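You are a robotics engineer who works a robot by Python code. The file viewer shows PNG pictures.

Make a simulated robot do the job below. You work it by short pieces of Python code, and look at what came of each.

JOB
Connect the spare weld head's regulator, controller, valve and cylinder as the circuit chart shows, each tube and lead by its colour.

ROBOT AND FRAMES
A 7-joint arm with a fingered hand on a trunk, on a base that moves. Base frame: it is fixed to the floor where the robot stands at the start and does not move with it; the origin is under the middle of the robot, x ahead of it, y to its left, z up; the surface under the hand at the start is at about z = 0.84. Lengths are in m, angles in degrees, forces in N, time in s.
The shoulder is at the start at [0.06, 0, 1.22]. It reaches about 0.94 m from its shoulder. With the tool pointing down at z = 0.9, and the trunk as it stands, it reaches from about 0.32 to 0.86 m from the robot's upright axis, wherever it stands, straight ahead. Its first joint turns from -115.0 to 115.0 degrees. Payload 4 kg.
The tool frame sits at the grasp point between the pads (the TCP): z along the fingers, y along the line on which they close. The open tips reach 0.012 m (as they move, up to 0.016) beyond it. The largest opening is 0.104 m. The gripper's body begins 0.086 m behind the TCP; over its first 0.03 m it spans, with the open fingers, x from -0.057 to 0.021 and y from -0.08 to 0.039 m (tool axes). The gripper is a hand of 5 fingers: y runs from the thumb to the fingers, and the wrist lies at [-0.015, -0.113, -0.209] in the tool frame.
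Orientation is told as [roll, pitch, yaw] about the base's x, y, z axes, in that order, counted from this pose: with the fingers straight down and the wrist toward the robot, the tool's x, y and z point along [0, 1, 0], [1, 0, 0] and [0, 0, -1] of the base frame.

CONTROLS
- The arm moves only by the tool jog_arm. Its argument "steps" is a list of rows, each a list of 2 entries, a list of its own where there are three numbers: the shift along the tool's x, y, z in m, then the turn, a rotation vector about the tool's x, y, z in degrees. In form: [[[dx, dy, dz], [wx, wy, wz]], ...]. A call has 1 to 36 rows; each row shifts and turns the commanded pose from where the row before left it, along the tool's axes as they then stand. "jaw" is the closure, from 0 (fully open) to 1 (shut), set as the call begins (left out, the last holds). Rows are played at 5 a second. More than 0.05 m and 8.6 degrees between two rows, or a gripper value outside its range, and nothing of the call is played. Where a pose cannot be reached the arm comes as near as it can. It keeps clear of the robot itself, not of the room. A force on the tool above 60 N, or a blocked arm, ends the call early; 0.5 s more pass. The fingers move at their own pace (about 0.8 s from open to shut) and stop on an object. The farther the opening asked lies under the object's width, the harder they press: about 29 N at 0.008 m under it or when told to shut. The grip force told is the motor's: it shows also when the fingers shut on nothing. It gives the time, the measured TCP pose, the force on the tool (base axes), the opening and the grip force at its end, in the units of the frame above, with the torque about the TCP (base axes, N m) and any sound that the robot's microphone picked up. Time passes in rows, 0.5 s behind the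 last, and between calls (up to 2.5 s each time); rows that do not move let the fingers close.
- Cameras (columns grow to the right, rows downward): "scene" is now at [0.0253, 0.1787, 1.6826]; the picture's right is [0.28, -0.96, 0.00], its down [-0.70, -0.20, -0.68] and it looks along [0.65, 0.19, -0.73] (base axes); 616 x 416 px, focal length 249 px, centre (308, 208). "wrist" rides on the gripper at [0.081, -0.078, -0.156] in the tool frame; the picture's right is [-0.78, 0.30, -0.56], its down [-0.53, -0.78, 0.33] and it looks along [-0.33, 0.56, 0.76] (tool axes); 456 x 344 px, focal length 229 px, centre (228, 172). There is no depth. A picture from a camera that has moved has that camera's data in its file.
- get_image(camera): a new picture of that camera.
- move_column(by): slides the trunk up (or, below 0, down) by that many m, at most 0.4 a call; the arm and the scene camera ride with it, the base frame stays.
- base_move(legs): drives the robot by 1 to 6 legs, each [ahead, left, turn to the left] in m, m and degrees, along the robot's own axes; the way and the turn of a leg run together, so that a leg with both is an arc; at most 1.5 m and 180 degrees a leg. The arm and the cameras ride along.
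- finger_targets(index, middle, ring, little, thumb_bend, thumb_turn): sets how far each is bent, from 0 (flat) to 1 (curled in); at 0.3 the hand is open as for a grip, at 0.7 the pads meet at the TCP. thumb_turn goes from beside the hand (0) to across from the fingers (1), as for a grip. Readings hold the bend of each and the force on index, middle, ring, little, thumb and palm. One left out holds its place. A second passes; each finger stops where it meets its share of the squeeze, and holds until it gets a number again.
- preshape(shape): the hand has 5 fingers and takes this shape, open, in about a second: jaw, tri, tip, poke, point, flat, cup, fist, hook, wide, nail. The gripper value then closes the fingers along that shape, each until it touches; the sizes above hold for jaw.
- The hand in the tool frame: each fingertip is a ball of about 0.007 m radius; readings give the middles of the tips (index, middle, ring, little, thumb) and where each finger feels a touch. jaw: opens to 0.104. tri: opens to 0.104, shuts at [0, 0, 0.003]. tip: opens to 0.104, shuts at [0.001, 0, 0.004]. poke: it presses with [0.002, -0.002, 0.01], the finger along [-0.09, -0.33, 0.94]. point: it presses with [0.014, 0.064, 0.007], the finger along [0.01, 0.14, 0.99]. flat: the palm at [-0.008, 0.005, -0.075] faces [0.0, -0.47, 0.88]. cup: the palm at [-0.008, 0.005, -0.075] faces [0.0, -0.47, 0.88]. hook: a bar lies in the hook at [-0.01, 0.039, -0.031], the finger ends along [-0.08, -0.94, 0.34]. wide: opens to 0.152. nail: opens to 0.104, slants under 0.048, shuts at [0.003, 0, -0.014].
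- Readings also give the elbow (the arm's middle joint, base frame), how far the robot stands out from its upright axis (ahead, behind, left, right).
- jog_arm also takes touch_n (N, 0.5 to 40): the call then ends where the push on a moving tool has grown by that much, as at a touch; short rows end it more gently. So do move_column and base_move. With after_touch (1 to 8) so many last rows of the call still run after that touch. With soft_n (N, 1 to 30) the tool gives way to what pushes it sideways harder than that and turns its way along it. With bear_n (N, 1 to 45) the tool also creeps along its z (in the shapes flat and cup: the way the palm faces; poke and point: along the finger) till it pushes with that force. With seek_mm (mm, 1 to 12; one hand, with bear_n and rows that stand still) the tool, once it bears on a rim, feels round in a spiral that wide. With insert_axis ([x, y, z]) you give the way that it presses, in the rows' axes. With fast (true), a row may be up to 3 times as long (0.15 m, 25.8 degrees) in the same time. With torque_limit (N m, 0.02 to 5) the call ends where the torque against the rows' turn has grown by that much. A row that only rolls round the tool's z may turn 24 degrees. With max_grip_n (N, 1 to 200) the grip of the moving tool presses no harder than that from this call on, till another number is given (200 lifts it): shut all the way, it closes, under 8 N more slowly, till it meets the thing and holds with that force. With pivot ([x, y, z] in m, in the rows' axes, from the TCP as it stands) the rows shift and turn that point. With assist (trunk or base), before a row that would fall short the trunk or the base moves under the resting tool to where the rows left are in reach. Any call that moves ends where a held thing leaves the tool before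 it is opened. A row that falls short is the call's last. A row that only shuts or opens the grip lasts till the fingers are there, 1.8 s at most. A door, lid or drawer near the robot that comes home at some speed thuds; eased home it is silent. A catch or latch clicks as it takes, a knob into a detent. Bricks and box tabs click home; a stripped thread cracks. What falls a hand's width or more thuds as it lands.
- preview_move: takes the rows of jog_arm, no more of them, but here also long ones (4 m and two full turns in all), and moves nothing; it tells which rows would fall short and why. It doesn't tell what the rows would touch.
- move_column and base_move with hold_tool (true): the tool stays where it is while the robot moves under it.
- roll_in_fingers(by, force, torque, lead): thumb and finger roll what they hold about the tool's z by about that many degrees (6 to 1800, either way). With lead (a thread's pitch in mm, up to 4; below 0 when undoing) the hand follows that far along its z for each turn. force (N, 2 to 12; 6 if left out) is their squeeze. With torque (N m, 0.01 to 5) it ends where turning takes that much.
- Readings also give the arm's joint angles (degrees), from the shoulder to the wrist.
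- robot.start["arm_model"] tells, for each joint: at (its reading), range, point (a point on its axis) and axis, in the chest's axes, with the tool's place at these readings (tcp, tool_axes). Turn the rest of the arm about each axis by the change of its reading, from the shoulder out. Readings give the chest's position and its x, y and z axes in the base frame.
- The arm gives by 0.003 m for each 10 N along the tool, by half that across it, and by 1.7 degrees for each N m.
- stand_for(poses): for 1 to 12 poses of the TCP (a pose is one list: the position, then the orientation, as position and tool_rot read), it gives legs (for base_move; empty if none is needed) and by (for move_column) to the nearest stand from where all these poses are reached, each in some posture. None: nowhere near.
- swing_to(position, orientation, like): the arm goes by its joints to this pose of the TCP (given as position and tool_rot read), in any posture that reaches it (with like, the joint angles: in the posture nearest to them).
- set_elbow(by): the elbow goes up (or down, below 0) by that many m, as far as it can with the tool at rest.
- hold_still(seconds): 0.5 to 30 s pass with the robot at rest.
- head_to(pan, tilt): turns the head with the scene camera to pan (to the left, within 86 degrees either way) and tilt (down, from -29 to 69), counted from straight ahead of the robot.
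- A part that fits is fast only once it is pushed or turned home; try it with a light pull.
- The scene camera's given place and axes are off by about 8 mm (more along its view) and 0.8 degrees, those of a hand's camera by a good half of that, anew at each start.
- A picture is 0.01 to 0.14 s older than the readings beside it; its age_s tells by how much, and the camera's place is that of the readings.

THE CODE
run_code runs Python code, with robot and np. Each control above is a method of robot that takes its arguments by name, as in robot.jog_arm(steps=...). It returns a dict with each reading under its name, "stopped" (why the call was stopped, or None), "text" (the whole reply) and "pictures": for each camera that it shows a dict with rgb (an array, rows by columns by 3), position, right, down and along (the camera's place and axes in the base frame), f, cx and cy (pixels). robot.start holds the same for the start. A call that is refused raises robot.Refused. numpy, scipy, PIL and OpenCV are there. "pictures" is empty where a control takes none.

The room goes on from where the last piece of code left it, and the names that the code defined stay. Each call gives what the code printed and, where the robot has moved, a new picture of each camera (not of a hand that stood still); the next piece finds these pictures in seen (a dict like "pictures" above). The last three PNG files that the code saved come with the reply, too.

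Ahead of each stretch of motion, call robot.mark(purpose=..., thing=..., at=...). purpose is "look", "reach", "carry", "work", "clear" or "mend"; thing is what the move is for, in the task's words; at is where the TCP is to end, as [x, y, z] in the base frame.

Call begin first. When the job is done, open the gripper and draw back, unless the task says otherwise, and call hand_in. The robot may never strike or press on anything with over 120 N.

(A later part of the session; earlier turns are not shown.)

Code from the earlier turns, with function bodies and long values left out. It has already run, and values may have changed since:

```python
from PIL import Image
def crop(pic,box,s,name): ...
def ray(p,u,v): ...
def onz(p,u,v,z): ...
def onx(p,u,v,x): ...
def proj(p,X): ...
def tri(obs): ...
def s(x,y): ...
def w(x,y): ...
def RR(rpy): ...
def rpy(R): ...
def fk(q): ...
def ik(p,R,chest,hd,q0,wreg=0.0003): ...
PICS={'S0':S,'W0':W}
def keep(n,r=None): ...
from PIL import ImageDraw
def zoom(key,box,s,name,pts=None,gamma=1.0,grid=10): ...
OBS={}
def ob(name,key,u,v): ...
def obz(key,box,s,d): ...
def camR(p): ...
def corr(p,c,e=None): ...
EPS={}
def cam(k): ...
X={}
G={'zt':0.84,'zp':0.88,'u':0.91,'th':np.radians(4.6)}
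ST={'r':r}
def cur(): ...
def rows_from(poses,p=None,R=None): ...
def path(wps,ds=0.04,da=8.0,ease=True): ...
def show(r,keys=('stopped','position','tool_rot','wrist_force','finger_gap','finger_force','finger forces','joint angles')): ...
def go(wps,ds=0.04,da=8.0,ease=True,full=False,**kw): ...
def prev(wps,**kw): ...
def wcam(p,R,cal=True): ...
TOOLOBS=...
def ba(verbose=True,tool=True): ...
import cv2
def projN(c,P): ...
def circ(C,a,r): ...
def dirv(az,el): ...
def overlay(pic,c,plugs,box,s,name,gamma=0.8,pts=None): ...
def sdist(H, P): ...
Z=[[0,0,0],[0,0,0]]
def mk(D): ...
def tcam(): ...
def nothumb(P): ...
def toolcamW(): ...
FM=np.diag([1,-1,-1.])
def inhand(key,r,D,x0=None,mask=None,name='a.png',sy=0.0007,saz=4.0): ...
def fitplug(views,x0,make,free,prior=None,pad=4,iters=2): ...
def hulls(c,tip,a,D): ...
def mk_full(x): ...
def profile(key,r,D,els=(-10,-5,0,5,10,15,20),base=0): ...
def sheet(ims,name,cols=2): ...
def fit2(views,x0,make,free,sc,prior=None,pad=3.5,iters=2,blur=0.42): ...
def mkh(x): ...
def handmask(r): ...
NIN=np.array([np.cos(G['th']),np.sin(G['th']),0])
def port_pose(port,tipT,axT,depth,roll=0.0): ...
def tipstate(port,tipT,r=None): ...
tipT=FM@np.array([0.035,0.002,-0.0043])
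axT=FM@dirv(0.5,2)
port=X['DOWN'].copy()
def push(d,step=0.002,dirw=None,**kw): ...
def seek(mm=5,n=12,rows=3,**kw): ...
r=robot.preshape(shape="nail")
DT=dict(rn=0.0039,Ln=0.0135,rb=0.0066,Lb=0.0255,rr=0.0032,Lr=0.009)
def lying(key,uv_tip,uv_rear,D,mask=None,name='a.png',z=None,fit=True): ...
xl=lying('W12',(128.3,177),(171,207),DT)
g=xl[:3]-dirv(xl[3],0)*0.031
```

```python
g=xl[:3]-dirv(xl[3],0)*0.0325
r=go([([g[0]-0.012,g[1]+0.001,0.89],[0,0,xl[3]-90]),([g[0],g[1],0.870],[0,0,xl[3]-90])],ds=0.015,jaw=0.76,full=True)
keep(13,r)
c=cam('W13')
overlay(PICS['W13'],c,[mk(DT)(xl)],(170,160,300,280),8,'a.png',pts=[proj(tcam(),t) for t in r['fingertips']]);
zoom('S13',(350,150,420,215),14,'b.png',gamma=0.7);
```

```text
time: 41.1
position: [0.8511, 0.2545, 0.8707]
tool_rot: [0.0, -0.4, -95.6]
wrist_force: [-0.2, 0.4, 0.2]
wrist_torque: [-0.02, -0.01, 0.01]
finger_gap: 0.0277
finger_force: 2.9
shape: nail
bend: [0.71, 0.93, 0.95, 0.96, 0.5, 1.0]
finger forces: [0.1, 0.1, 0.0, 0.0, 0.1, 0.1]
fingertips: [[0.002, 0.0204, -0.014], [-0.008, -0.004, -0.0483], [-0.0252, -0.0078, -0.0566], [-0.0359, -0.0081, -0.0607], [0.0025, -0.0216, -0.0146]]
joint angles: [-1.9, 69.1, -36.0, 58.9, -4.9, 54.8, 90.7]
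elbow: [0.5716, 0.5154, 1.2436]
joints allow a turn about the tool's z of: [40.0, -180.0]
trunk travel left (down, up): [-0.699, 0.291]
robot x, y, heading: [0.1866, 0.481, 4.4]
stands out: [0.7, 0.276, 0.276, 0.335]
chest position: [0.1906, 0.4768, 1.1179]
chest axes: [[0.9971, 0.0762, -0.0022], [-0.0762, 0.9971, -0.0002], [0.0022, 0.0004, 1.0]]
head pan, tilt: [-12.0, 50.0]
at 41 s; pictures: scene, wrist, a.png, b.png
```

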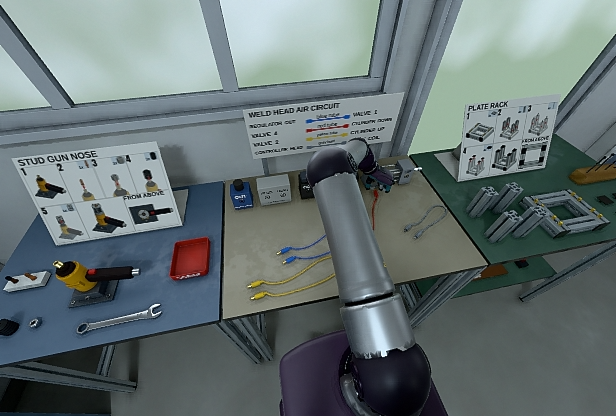

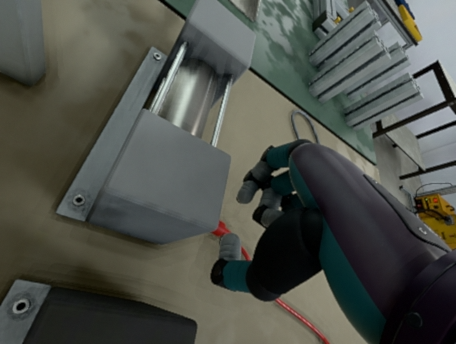

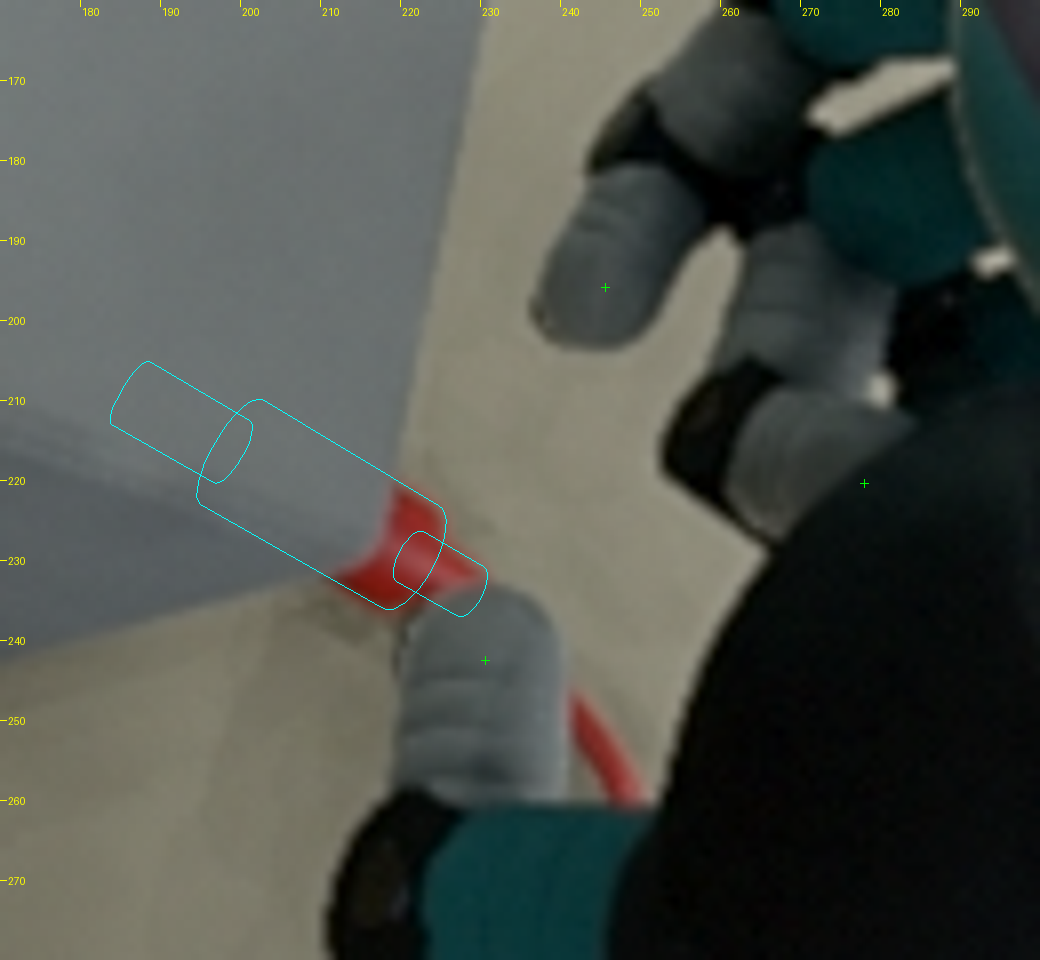

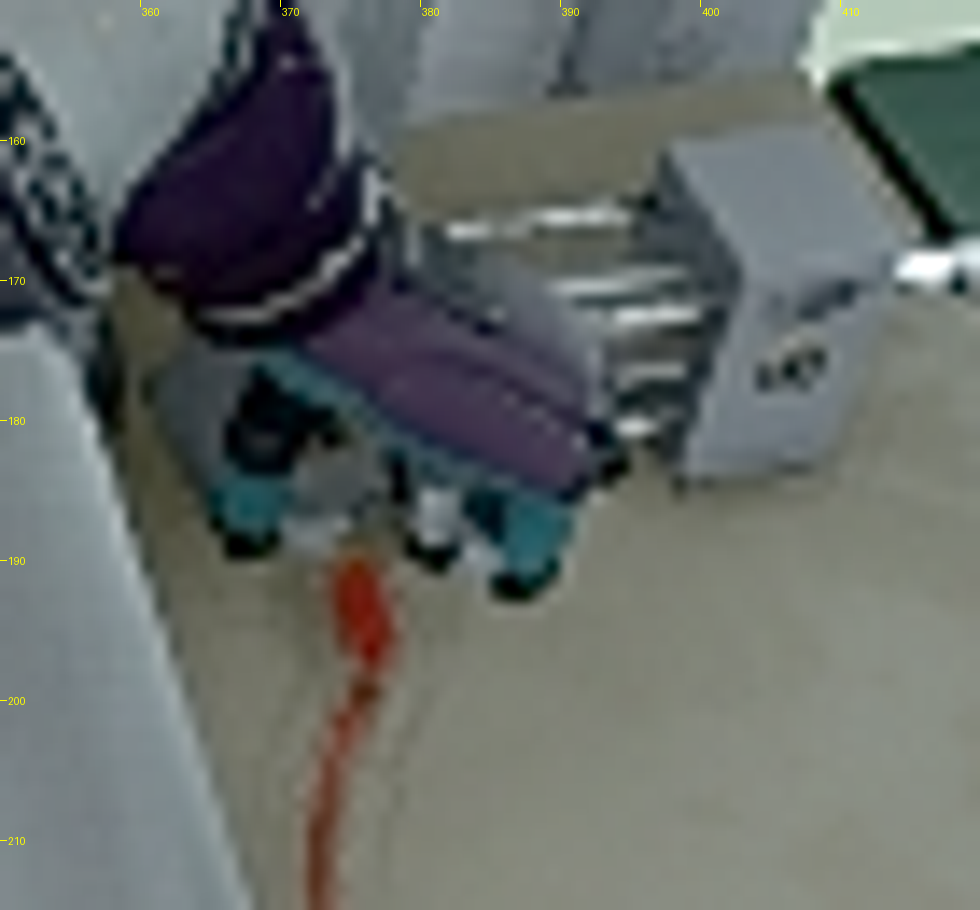

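```python
def brief(r):
    ST['r']=r
    print('\n'.join(l for l in r['text'].split('\n') if not l.startswith(('elbow','joint','trunk','robot x','stands','chest','head','shape','bend'))))
    return r
p,R=cur();e=R.T@(np.r_[g[:2],p[2]]-p)
rows=[[[float(e[0])/3,float(e[1])/3,0.009],[0,0,0]]]*3+[[[0,0,0.002],[0,0,0]]]*8
r=brief(robot.jog_arm(steps=rows,touch_n=3))
keep(14,r)
overlay(PICS['W14'],cam('W14'),[mk(DT)(xl)],(170,160,300,280),8,'a.png');
```

```text
time: 44.4
position: [0.8529, 0.2538, 0.8327]
tool_rot: [0.0, -0.4, -95.5]
wrist_force: [-0.8, -0.3, 1.0]
wrist_torque: [0.03, -0.01, 0.0]
finger_gap: 0.0248
finger_force: 0.1
finger forces: [0.8, 0.0, 0.1, 0.0, 0.5, 0.1]
fingertips: [[0.0029, 0.0201, -0.014], [-0.008, -0.004, -0.0483], [-0.0252, -0.0078, -0.0566], [-0.0359, -0.0081, -0.0607], [0.001, -0.0203, -0.0149]]
touch: [[0.0062, 0.0157, -0.0068], -, -, -, [0.0018, -0.0201, -0.0075]]
stopped in row 11: the force on the tool changed by as much as was asked; the commanded pose now lies on the row's line, as far along as the tool got
at 44 s; pictures: scene, wrist, a.png
```

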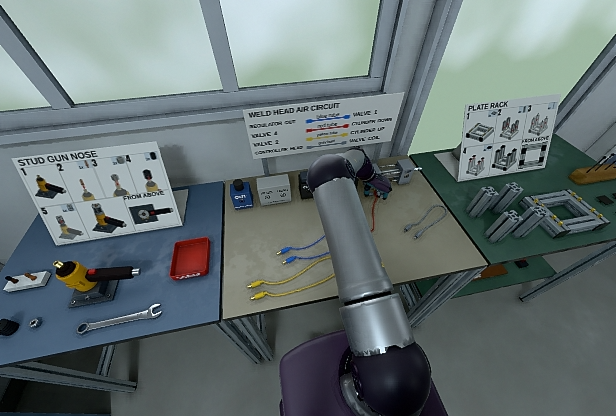

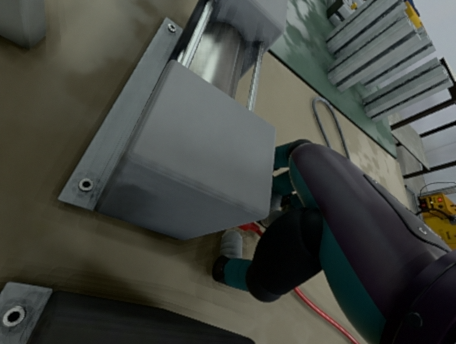

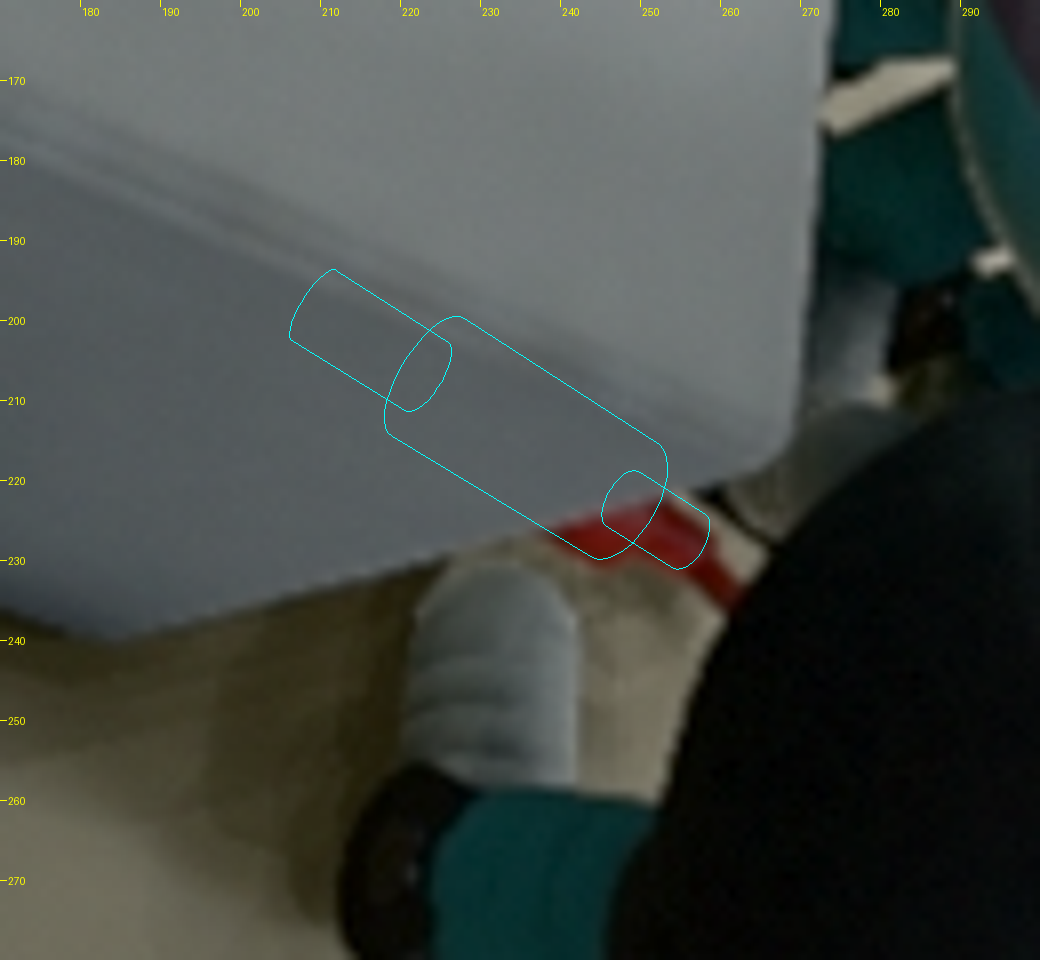

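```python
r=brief(robot.jog_arm(steps=[Z]*2,jaw=1.0,max_grip_n=6,bear_n=3))
p,R=cur()
if r['finger_gap']>0.005:
    robot.mark(purpose="carry",thing="red tube's first plug to cylinder DOWN",at=[0.835,0.257,0.871])
    r=go([(p+[0,0,0.016],R),(p+[-0.022,0.002,0.037],RR([0,0,-86]))],ds=0.008,max_grip_n=15,full=True)
keep(15,r)
zoom('W15',(170,160,300,280),8,'a.png',gamma=0.8,pts=[proj(tcam(),t) for t in r['fingertips']]);
```

```text
time: 45.9
position: [0.8527, 0.2537, 0.8328]
tool_rot: [0.0, -0.4, -95.6]
wrist_force: [-0.3, -0.1, 2.5]
mean force: [0.01, -0.62, 2.19]
wrist_torque: [-0.01, -0.01, 0.0]
finger_gap: 0.0093
finger_force: 6.5
finger forces: [6.2, 0.0, 0.0, 0.0, 4.6, 0.1]
fingertips: [[0.0039, 0.0113, -0.0145], [-0.0077, -0.0023, -0.052], [-0.025, -0.0076, -0.0602], [-0.0363, -0.0069, -0.0651], [0.0024, -0.0132, -0.0157]]
touch: [[0.0046, 0.0081, -0.012], -, -, -, [0.0026, -0.0081, -0.0138]]
time: 48.2
position: [0.8306, 0.2571, 0.8692]
tool_rot: [0.2, -0.1, -85.9]
wrist_force: [0.1, -0.1, 0.8]
wrist_torque: [0.02, 0.0, -0.01]
finger_gap: 0.0064
finger_force: 14.9
shape: nail
bend: [0.75, 1.0, 1.0, 1.0, 0.5, 1.0]
finger forces: [13.2, 0.1, 0.1, 0.0, 13.2, 0.1]
fingertips: [[0.0079, 0.0096, -0.0132], [-0.0083, -0.0023, -0.0581], [-0.0243, -0.0041, -0.0658], [-0.0371, -0.0062, -0.0703], [0.0024, -0.0128, -0.0146]]
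touch: [[0.0071, 0.0056, -0.0135], -, -, -, [0.0027, -0.0081, -0.0151]]
joint angles: [-4.0, 63.9, -35.4, 71.2, -7.3, 41.9, 84.4]
elbow: [0.5595, 0.5293, 1.273]
joints allow a turn about the tool's z of: [70.0, -180.0]
trunk travel left (down, up): [-0.699, 0.291]
robot x, y, heading: [0.1866, 0.481, 4.4]
stands out: [0.659, 0.276, 0.276, 0.321]
chest position: [0.1905, 0.4769, 1.1179]
chest axes: [[0.9971, 0.0762, -0.0021], [-0.0762, 0.9971, -0.0003], [0.002, 0.0005, 1.0]]
head pan, tilt: [-12.0, 50.0]
at 48 s; pictures: scene, wrist, a.png
```

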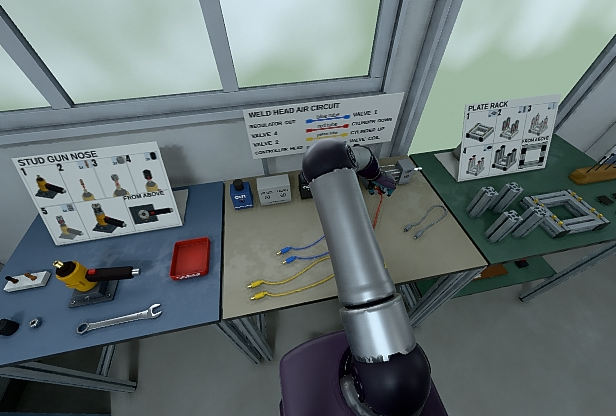

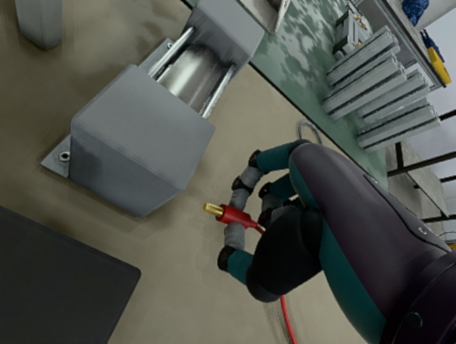

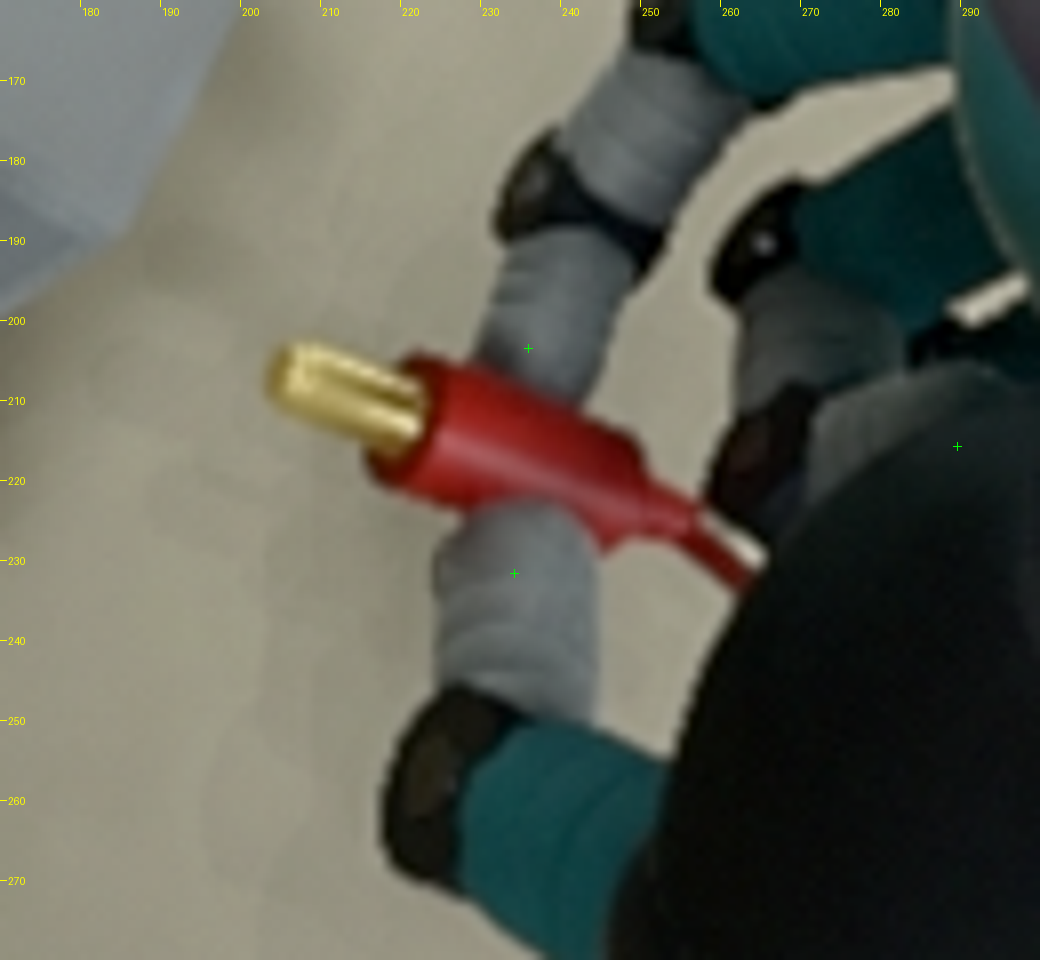

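```python
def held(key,r,D,zax,els=(-10,-5,0,5,10),az0=None,s0=0.03,base=0.0):
    c=toolcamW();ft=np.array(r['fingertips']);mid=FM@(ft[0]+ft[4])/2;tp=proj(c,FM@ft[4]);d=FM@(ft[4]-ft[0]);azp=np.degrees(np.arctan2(-d[0],d[1]))
    print('mid',mid,'az of pinch',round(azp,1),'touch',r.get('touch'))
    def mk_(P): return (np.hypot(P[:,0]-tp[0],P[:,1]-tp[1])>12)&~((P[:,0]>tp[0]+12)&(P[:,1]>tp[1]+3))
    def make(x): a=dirv(x[3],x[4]);return np.array([mid[0],x[1],x[2]])+a*x[0],a,D
    out={}
    for el in els:
        x,cst=fitplug([(PICS[key],c,mk_)],[s0,mid[1],zax,(azp if az0 is None else az0)+el*0.45,el+base],make,[0,1,3]);t,a,_=make(x)
        print(x,t,round(cst));out[el]=(t,a)
    return out
o=held('W15',r,DT,0.0143)
sheet([overlay(PICS['W15'],toolcamW(),[(*o[e],DT)],(195,190,270,245),8,None) for e in(-10,-5,0,5)],'a.png')
```

```text
mid [0.0052 0.0016 0.0139] az of pinch 13.8 touch [[0.0071, 0.0056, -0.0135], None, None, None, [0.0027, -0.0081, -0.0151]]
[  0.0263   0.0023   0.0143   6.4397 -10.    ] [0.0309 0.0052 0.0097] 563
[ 0.0267  0.0023  0.0143  8.3642 -5.    ] [0.0315 0.0061 0.012 ] 513
[ 0.0273  0.0022  0.0143 10.3858  0.    ] [0.032  0.0072 0.0143] 470
[ 0.0282  0.0022  0.0143 12.303   5.    ] [0.0326 0.0082 0.0168] 442
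[ 0.029   0.0022  0.0143 14.3258 10.    ] [0.0328 0.0093 0.0193] 467
at 48 s; pictures: a.png
```

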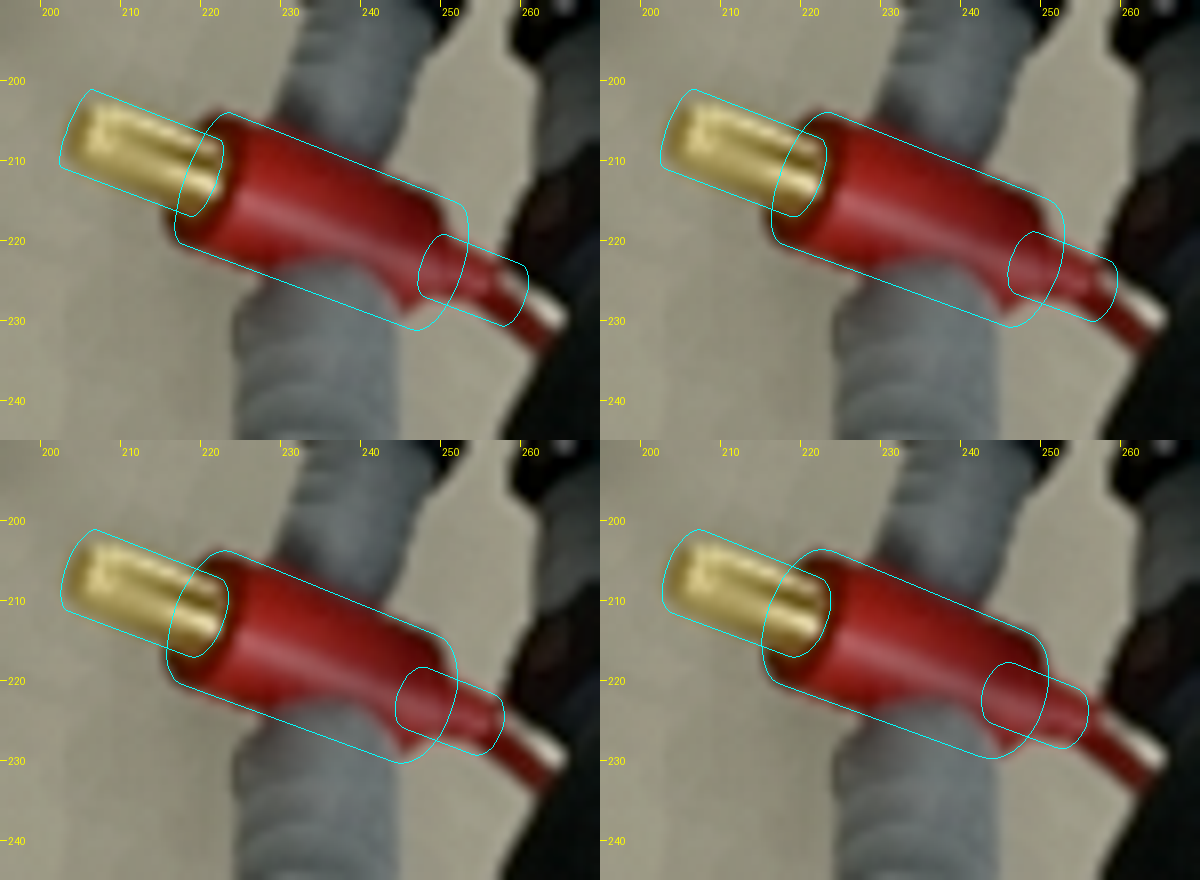

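```python
def strip(pic,c,tip,a,D,s=12,gamma=0.7,L=0.052):
    A,B=projN(c,np.array([tip,tip-a*L]));n=np.linalg.norm(B-A);e=(B-A)/n;f_=np.array([-e[1],e[0]])
    W_,H_=int((n+12)*s),int(28*s);U,V=np.meshgrid((np.arange(W_)+.5)/s-6,(np.arange(H_)+.5)/s-14)
    mx=(A[0]+U*e[0]+V*f_[0]-.5).astype(np.float32);my=(A[1]+U*e[1]+V*f_[1]-.5).astype(np.float32)
    im=cv2.remap((255*(pic['rgb']/255.)**gamma).astype(np.uint8),mx,my,cv2.INTER_CUBIC);im=Image.fromarray(im);d=ImageDraw.Draw(im)
    for s0,r_ in((0,D['rn']*0.8),(D['Ln'],D['rn']),(D['Ln'],D['rb']),(D['Ln']+D['Lb'],D['rb']),(D['Ln']+D['Lb']+D['Lr'],D['rr'])):
        P=projN(c,circ(tip-a*s0,a,r_))-A
        for q in np.c_[(P@e+6)*s,(P@f_+14)*s]: d.ellipse([q[0]-1,q[1]-1,q[0]+1,q[1]+1],fill=(0,255,255))
    return im
DT=dict(rn=0.0038,Ln=0.0135,rb=0.0065,Lb=0.025,rr=0.0032,Lr=0.009)
G['zt']=0.8405;zl=G['zt']+0.0065
ims=[]
for k,t,az in(('W12',[0.885,0.252],-5),('W5',[0.7994,0.4402],-93),('W4',[0.8384,0.439],-93),('W5',[0.8384,0.439],-93)):
    x,cst=fitplug([(PICS[k],cam(k),(lambda P:np.hypot(P[:,0]-224,P[:,1]-252)>15) if k in('W4','W5') else None)],[*t,zl,az,0],mk(DT),[0,1,3]);print(k,x)
    ims.append(strip(PICS[k],cam(k),x[:3],dirv(x[3],0),DT,s=10))
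o=held('W15',r,DT,0.0143,els=(0,4,8,12))
ims+=[strip(PICS['W15'],toolcamW(),*o[e],DT,s=10) for e in o]
sheet(ims,'a.png')
```

```text
W12 [ 0.8845  0.2519  0.847  -5.2753  0.    ]
W5 [  0.7987   0.4404   0.847  -93.0049   0.    ]
W4 [  0.8374   0.4392   0.847  -93.0513   0.    ]
W5 [  0.8376   0.4386   0.847  -92.8518   0.    ]
mid [0.0052 0.0016 0.0139] az of pinch 13.8 touch [[0.0071, 0.0056, -0.0135], None, None, None, [0.0027, -0.0081, -0.0151]]
[ 0.0273  0.0022  0.0143 10.555   0.    ] [0.0319 0.0072 0.0143] 452
[ 0.0279  0.0022  0.0143 12.0138  4.    ] [0.0323 0.008  0.0162] 434
[ 0.0285  0.0022  0.0143 13.6302  8.    ] [0.0326 0.0088 0.0183] 455
[ 0.0294  0.0021  0.0143 15.4225 12.    ] [0.0329 0.0098 0.0204] 506
at 48 s; pictures: a.png
```

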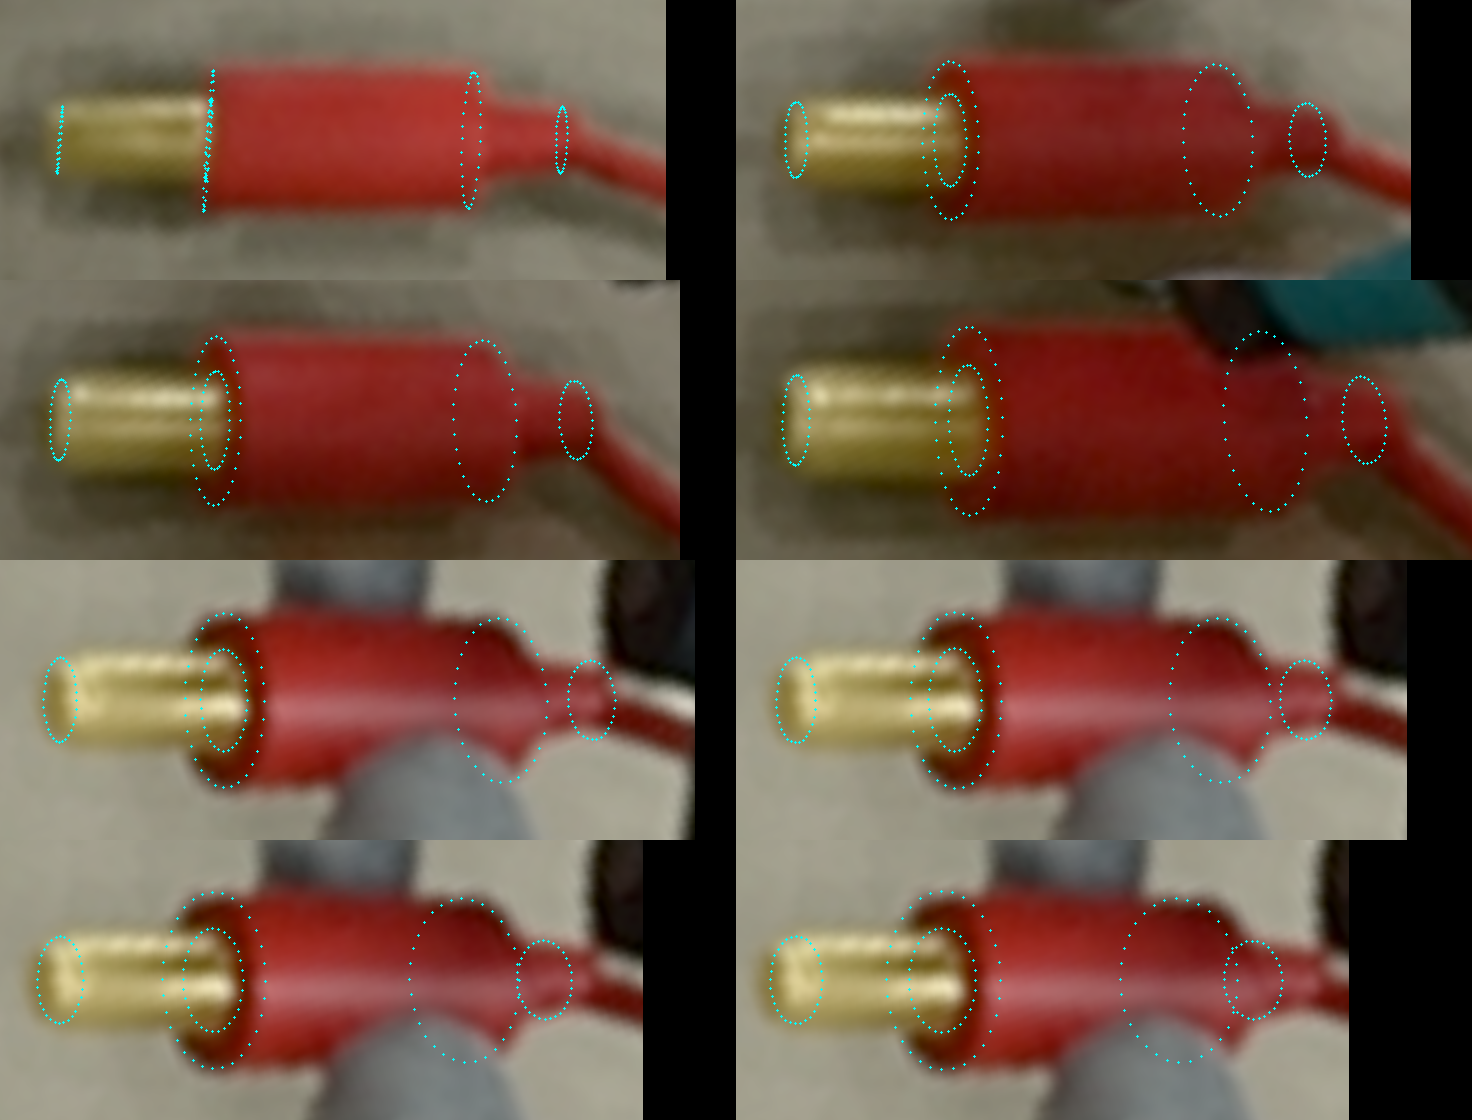

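```python
import itertools
def patch(key,uv,h=9,s=12,gamma=0.8,pts=None):
    u,v=int(round(uv[0])),int(round(uv[1]));return zoom(key,(u-h,v-h,u+h,v+h),s,None,gamma=gamma,grid=5,pts=pts)
SCR={'sL':{'W9':(84,178),'W10':(95,185),'W11':(104,189),'W13':(79,200),'W14':(86,185),'W15':(64,156)},'sR':{'W9':(174,66),'W10':(181,70),'W11':(187,75),'W13':(157,56),'W14':(172,28)},'sV':{'W9':(18,259),'W10':(32,267),'W11':(45,271),'W13':(22,306),'W14':(14,316)}}
def centre(key,uv,rad):
    # centre of point symmetry
    g_=cv2.cvtColor(PICS[key]['rgb'],cv2.COLOR_RGB2GRAY).astype(np.float32)
    U,V=np.meshgrid(np.arange(-rad,rad+.1,.5),np.arange(-rad,rad+.1,.5));m=np.hypot(U,V)<=rad
    def sm(c,sg): return cv2.remap(g_,(c[0]-.5+sg*U).astype(np.float32),(c[1]-.5+sg*V).astype(np.float32),cv2.INTER_CUBIC)[m]
    best=min(((-np.corrcoef(sm(c,1),sm(c,-1))[0,1],tuple(c)) for c in (np.array(uv)+d for d in itertools.product(np.arange(-2,2.1,.125),repeat=2))))
    return best[1],-best[0]
ims=[]
for n,o_ in SCR.items():
    for k,uv in o_.items():
        c_,q=centre(k,uv,{'sL':6,'sR':4,'sV':8}[n]);ob(n,k,*c_);ims.append(patch(k,c_,h=11,s=9,pts=[c_]))
for n,k in(('DOWN','W8'),('DOWN','W0'),('UP','W0'),('V4','W0'),('V2','W0'),('V1','W0'),('HEAD','W2'),('FEED','W2')):
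    c_=OBS[n][k];ims.append(patch(k,c_,h=11,s=9,pts=[c_]))
sheet(ims,'a.png',6)
TOOLOBS+=[((0.0025,0.0203,-0.014),(245,196)),((0.0025,-0.0216,-0.0146),(230.3,242.6))]
ZT=[0.840,0.0005]
ba(['V4','DOWN','V2','V1','UP','sL','sR','sV'])
for k in EPS: print(k,(EPS[k][:3]*1000).round(1),np.degrees(EPS[k][3:]).round(2))
```

```text
cost 49.6 W [-3.1122 -6.4539 -3.7389] [ 0.1191 -0.2545 -0.5287] sd [0.6434 0.727  1.0176] S [1.9537 0.0852 5.6528] [ 0.544  -0.4235  0.3013]
[0.8404 0.8839 0.9098 0.069 ] 3.9537612200664425 sd [0.0005 0.0009 0.0014 0.003 ] tool [array([ 1.4, -0.5]), array([ 0.6, -0.5]), array([ 0.4, -0.5]), array([ 0.4, -0.4]), array([0.6, 0. ])]
V1 [0.8798 0.4662 0.8837] [0.8 0.8 1. ] W1[0.9 0.3] S1[-0.3 -0. ] W0[-0.  -0.1] S0[ 0.5 -0.2] W3[-0.2  0.2]
V2 [0.8834 0.4111 0.8844] [0.9 0.9 1. ] S1[-0.5  0.1] W0[0.1 0.3] S0[ 0.1 -0.3] W3[-0. -0.]
V4 [0.8876 0.3557 0.8844] [0.9 1.  1.1] S1[ 0.2 -0.1] W0[-0.1  0.6] S0[-0.6 -0.2] W3[-0.1 -0.1]
DOWN [0.8936 0.2614 0.8834] [0.9 0.9 1.1] S1[-0.3  0.1] W0[-0.1 -0.2] W3[ 0.  -0.6] W8[0.1 0. ]
UP [0.9029 0.121  0.884 ] [1.1 1.4 1.1] W0[-0.1  0.1] W3[0.1 0.2] W8[-0.2 -0.1]
sL [0.9598 0.2798 0.8512] [0.7 1.2 3.4] W9[0.  0.1] W10[-0.3 -0.2] W11[ 0. -0.] W13[0.  0.2] W14[ 0.1 -0.1] W15[ 0.1 -0.1]
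sR [0.9713 0.1146 0.8491] [0.9 4.8 4. ] W9[-0.1 -0.2] W10[0.4 1.2] W11[-0.1 -0.1] W13[-0.  -0.3] W14[-0.2 -0.1]
sV [0.9556 0.3423 0.8504] [0.7 0.6 3.3] W9[0.  0.2] W10[-0.1 -0.3] W11[0.1 0.2] W13[-0. -0.] W14[-0. -0.]
S0 [-0.1  0.5 -0. ] [ 0.02  0.   -0.02]
S1 [ 0.4 -0.5 -0.2] [ 0.01 -0.01  0.02]
W0 [-0.1  0.   0.2] [ 0.03 -0.02  0.03]
W1 [-0.  -0.  -0.1] [-0.01  0.   -0.03]
W2 [-0.1  0.   0.1] [-0.    0.01 -0.02]
W3 [-0.   0.5 -0.6] [0.07 0.03 0.  ]
W4 [ 0.2 -0.4 -0.2] [-0.04 -0.02  0.  ]
W8 [-0.  -0.1  0. ] [-0.01  0.    0.02]
W10 [ 0.2 -0.3 -0.4] [ 0.02 -0.01 -0.11]
W11 [-0.4  0.2  0. ] [0.02 0.04 0.01]
W13 [0.2 0.1 0.2] [-0.02 -0.02  0.02]
W14 [ 0.4 -0.4  0. ] [-0.02 -0.02  0.03]
W15 [-0.1 -0.3  0.1] [-0.02  0.01 -0.01]
W9 [-0.2  0.7  0.1] [0.04 0.02 0.03]
at 48 s; pictures: a.png
```

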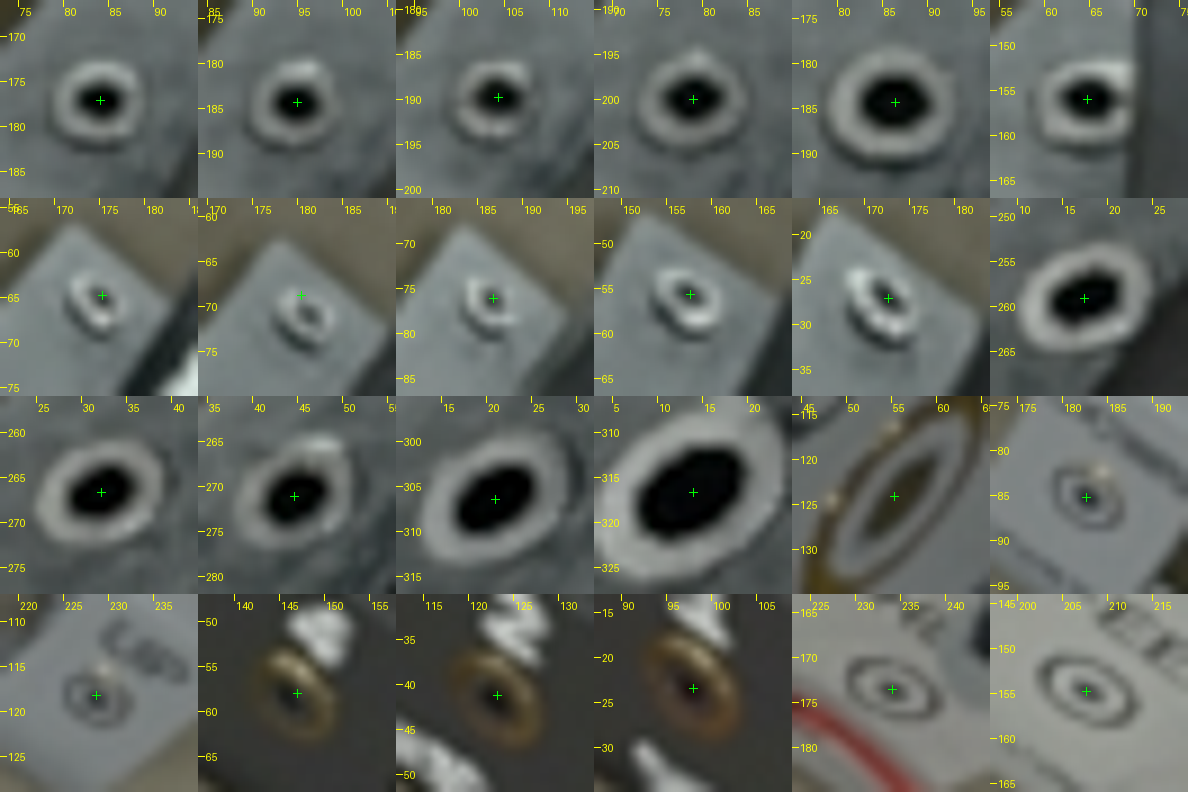

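```python
ob('V4','W0',147.0,58.6);ob('sR','W10',180.8,71.2)
o=held('W15',r,DT,0.0143,els=(2,));t,a=o[2];tipT=FM@(t+a*0.0004);axT=FM@a
port=X['DOWN'].copy();port[2]=0.8836
p2,R1=port_pose(port,tipT,axT,-0.008);print(p2,rpy(R1))
r=go([(p2-NIN*0.008,R1),(p2,R1)],ds=0.012,da=5);tipstate(port,tipT)
keep(16,r)
overlay(PICS['W16'],toolcamW(),[(FM@tipT,FM@axT,DT)],(170,160,300,280),8,'b.png',pts=[proj(cam('W16'),port)]);
```

```text
mid [0.0052 0.0016 0.0139] az of pinch 13.8 touch [[0.0071, 0.0056, -0.0135], None, None, None, [0.0027, -0.0081, -0.0151]]
[ 0.0277  0.0023  0.0143 11.3814  2.    ] [0.0323 0.0078 0.0153] 441
[0.8517 0.2574 0.8695] [ -2.0401   0.     -97.4269]
5 rows stopped: None | position: [0.8526, 0.2565, 0.8699] | tool_rot: [-2.4, 0.0, -97.6] | wrist_force: [0.2, -0.2, 0.0] | finger_gap: 0.0065 | finger_force: 15.3 | finger forces: [14.4, 0.1, 0.1, 0.1, 14.4, 0.1] | joint angles: [-0.9, 70.9, -35.8, 54.5, -3.9, 60.3, 90.4]
tip depth/left/up mm [-7.1 -1.   0.2] force in/left/up [ 0.2 -0.2  0. ]
at 50 s; pictures: scene, wrist, b.png
```

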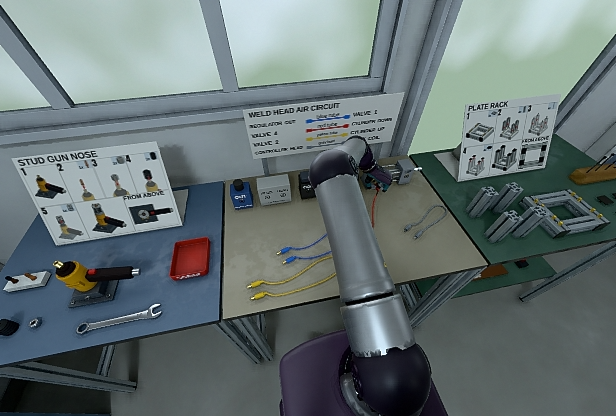

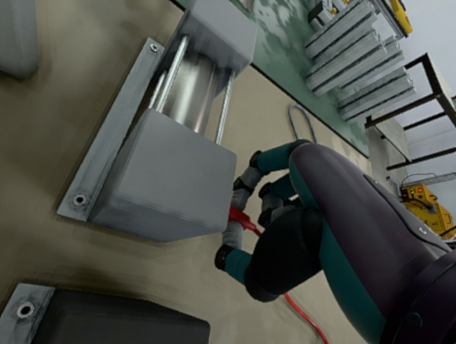

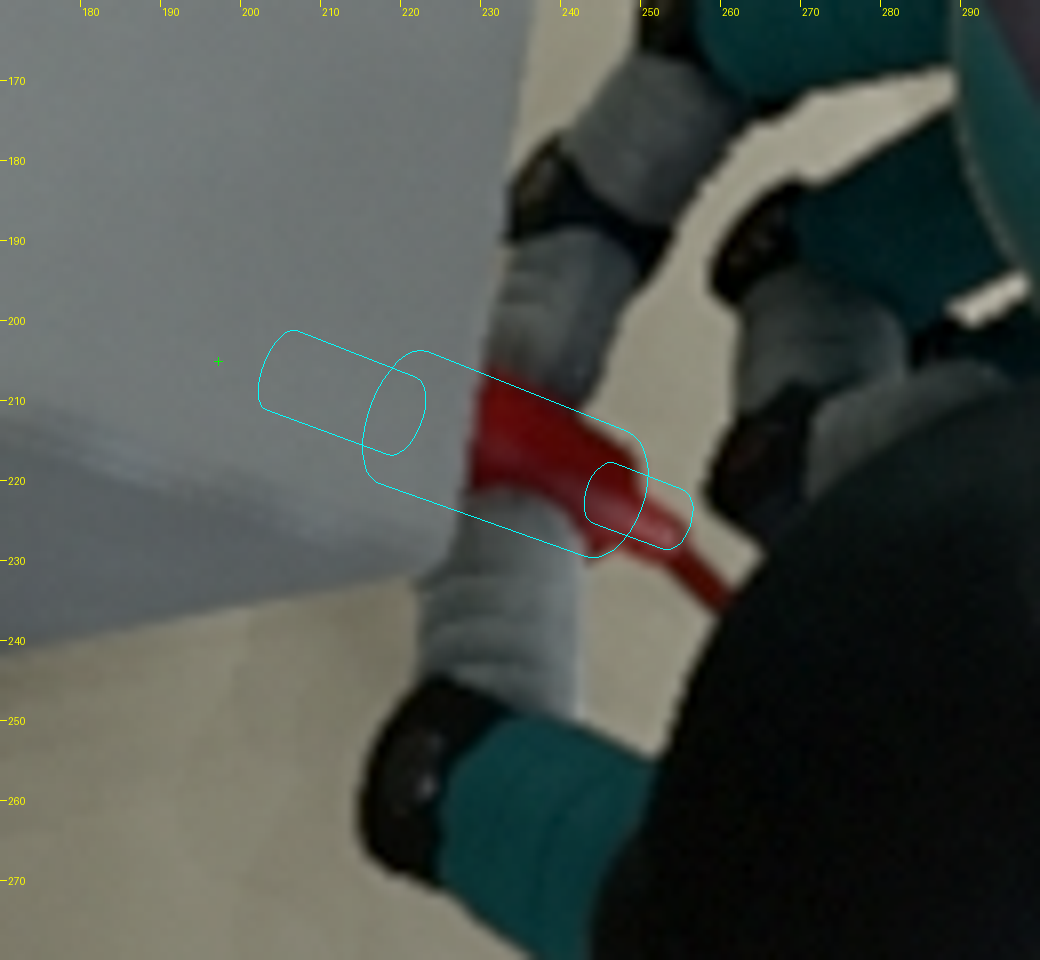

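```python
print(r['fingertips'],r['touch'])
c=toolcamW()
def mk_(P): return (np.hypot(P[:,0]-232,P[:,1]-231)>11.5)&(P[:,0]>232.5-(P[:,1]-206)*0.13)&(P[:,0]<256)
def make(x): a=dirv(x[3],x[4]);return np.array([0.0052,x[1],x[2]])+a*x[0],a,DT
x,cst=fitplug([(PICS['W15'],c,lambda P:(np.hypot(P[:,0]-234,P[:,1]-232)>11.5)&(P[:,0]>232.5-(P[:,1]-206)*0.13)&(P[:,0]<257))],[0.0277,0.0022,0.0143,11,2],make,[0,1,3]);print(x,make(x)[0],cst)
x,cst=fitplug([(PICS['W16'],c,mk_)],[0.0285,0.0022,0.0143,3,2],make,[0,1,3]);print(x,make(x)[0],cst)
sheet([overlay(PICS['W16'],c,[make(x)],(200,185,270,245),10,None),overlay(PICS['W15'],c,[],(200,185,270,245),10,None)],'a.png')
```

```text
[[0.0056, 0.0083, -0.0134], [-0.0083, -0.0023, -0.0581], [-0.0243, -0.0041, -0.0658], [-0.0371, -0.0062, -0.0703], [0.0043, -0.0125, -0.0148]] [[0.006, 0.0054, -0.0131], None, None, None, [0.0051, -0.0092, -0.0142]]
[0.0285 0.0021 0.0143 9.5653 2.    ] [0.0333 0.0068 0.0153] 549.682984907804
[0.0295 0.0021 0.0143 2.1313 2.    ] [0.0346 0.0032 0.0153] 437.1455397599719
at 50 s; pictures: a.png
```

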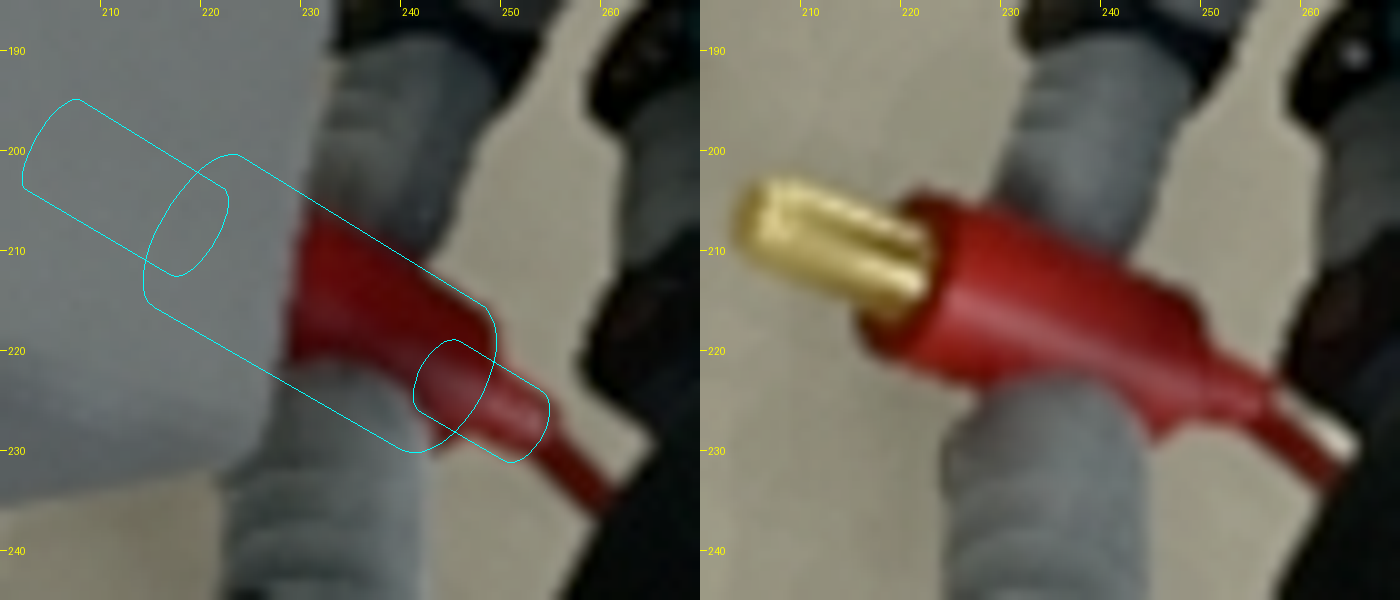

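```python
rr=robot.get_image(camera='wrist');PICS['W17']=rr['pictures']['wrist'];print(rr['text'])
x,cst=fitplug([(PICS['W17'],c,mk_)],[0.0285,0.0022,0.0143,3,2],make,[0,1,3]);print(x,make(x)[0],cst)
sheet([overlay(PICS[k],c,[],(200,185,270,245),10,None) for k in('W16','W17')],'a.png')
```

```text
taken
[0.0295 0.0021 0.0143 1.7703 2.    ] [0.0347 0.003  0.0153] 482.2751343098484
at 50 s; pictures: a.png
```

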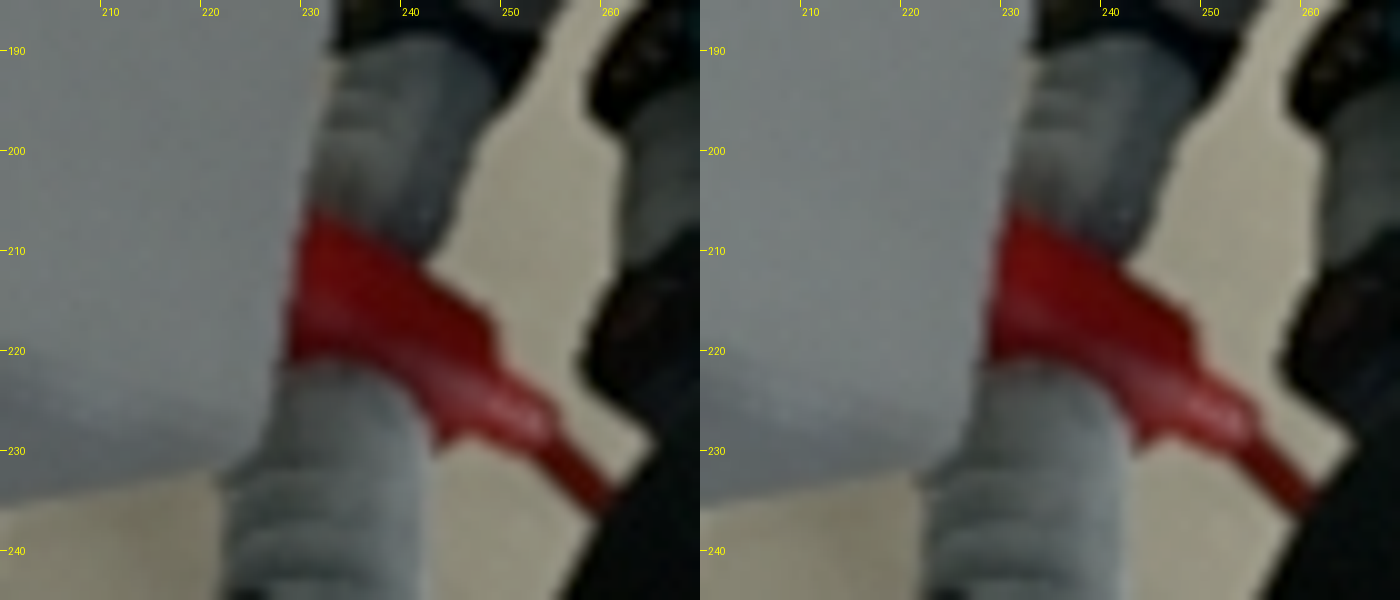

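```python
tipT=FM@np.array([0.034,0.004,0.0153]);axT=FM@dirv(3.7,2)
p2,R1=port_pose(port,tipT,axT,-0.006)
r=go([(p2,R1)],ds=0.01,da=4);tipstate(port,tipT);print(r['fingertips'],r['touch'])
keep(18,r)
def mk_(P): return (np.hypot(P[:,0]-232,P[:,1]-231)>11.5)&(P[:,0]>232.5-(P[:,1]-206)*0.3)&(P[:,0]<256)
x,cst=fitplug([(PICS['W18'],c,mk_)],[0.0285,0.0022,0.0143,3,2],make,[0,1,3]);print(x,make(x)[0],cst)
ims=[overlay(PICS['W18'],c,[(FM@tipT,FM@axT,DT)],(190,185,270,245),8,None,pts=[proj(cam('W18'),port)])]
if abs(x[3]-2)<2:
    robot.mark(purpose="work",thing="push red plug into cylinder DOWN",at=[float(a) for a in port_pose(port,tipT,axT,0.013)[0]])
    r=push(0.020,step=0.001,touch_n=4);tipstate(port,tipT)
    keep(19,r);ims.append(overlay(PICS['W19'],c,[(FM@tipT,FM@axT,DT)],(190,185,270,245),8,None,pts=[proj(cam('W19'),port)]))
sheet(ims,'a.png')
```

```text
3 rows stopped: None | position: [0.8528, 0.2572, 0.8694] | tool_rot: [-1.9, 0.1, -89.8] | wrist_force: [-0.3, 0.2, 0.1] | finger_gap: 0.0065 | finger_force: 15.3 | finger forces: [14.3, 0.0, 0.1, 0.0, 14.5, 0.0] | joint angles: [-1.9, 68.5, -35.1, 60.2, -5.6, 52.1, 85.4]
tip depth/left/up mm [-6.3  0.3 -0. ] force in/left/up [-0.3  0.2  0.1]
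[[0.0056, 0.0083, -0.0134], [-0.0083, -0.0023, -0.0581], [-0.0243, -0.0041, -0.0658], [-0.0371, -0.0062, -0.0703], [0.0043, -0.0125, -0.0148]] [[0.0061, 0.0052, -0.0134], None, None, None, [0.0056, -0.0101, -0.0142]]
[0.0294 0.002  0.0143 1.2714 2.    ] [0.0346 0.0027 0.0153] 564.7870078431152
time: 53.1
position: [0.8579, 0.2593, 0.8691]
tool_rot: [-1.7, 0.0, -89.8]
wrist_force: [-1.6, 2.0, 1.4]
wrist_torque: [-0.02, -0.09, 0.04]
finger_gap: 0.0067
finger_force: 14.4
finger forces: [13.1, 0.0, 0.1, 0.0, 13.7, 0.0]
fingertips: [[0.0038, 0.0087, -0.0138], [-0.0083, -0.0023, -0.0581], [-0.0243, -0.0041, -0.0658], [-0.0371, -0.0062, -0.0703], [0.0047, -0.0144, -0.0137]]
touch: [[0.0028, 0.0046, -0.0136], -, -, -, [0.0053, -0.0088, -0.0129]]
stopped in row 8: the force on the tool changed by as much as was asked; the commanded pose now lies on the row's line, as far along as the tool got
tip depth/left/up mm [-1.1  2.1 -0.2] force in/left/up [-1.5  2.1  1.4]
at 53 s; pictures: scene, wrist, a.png
```

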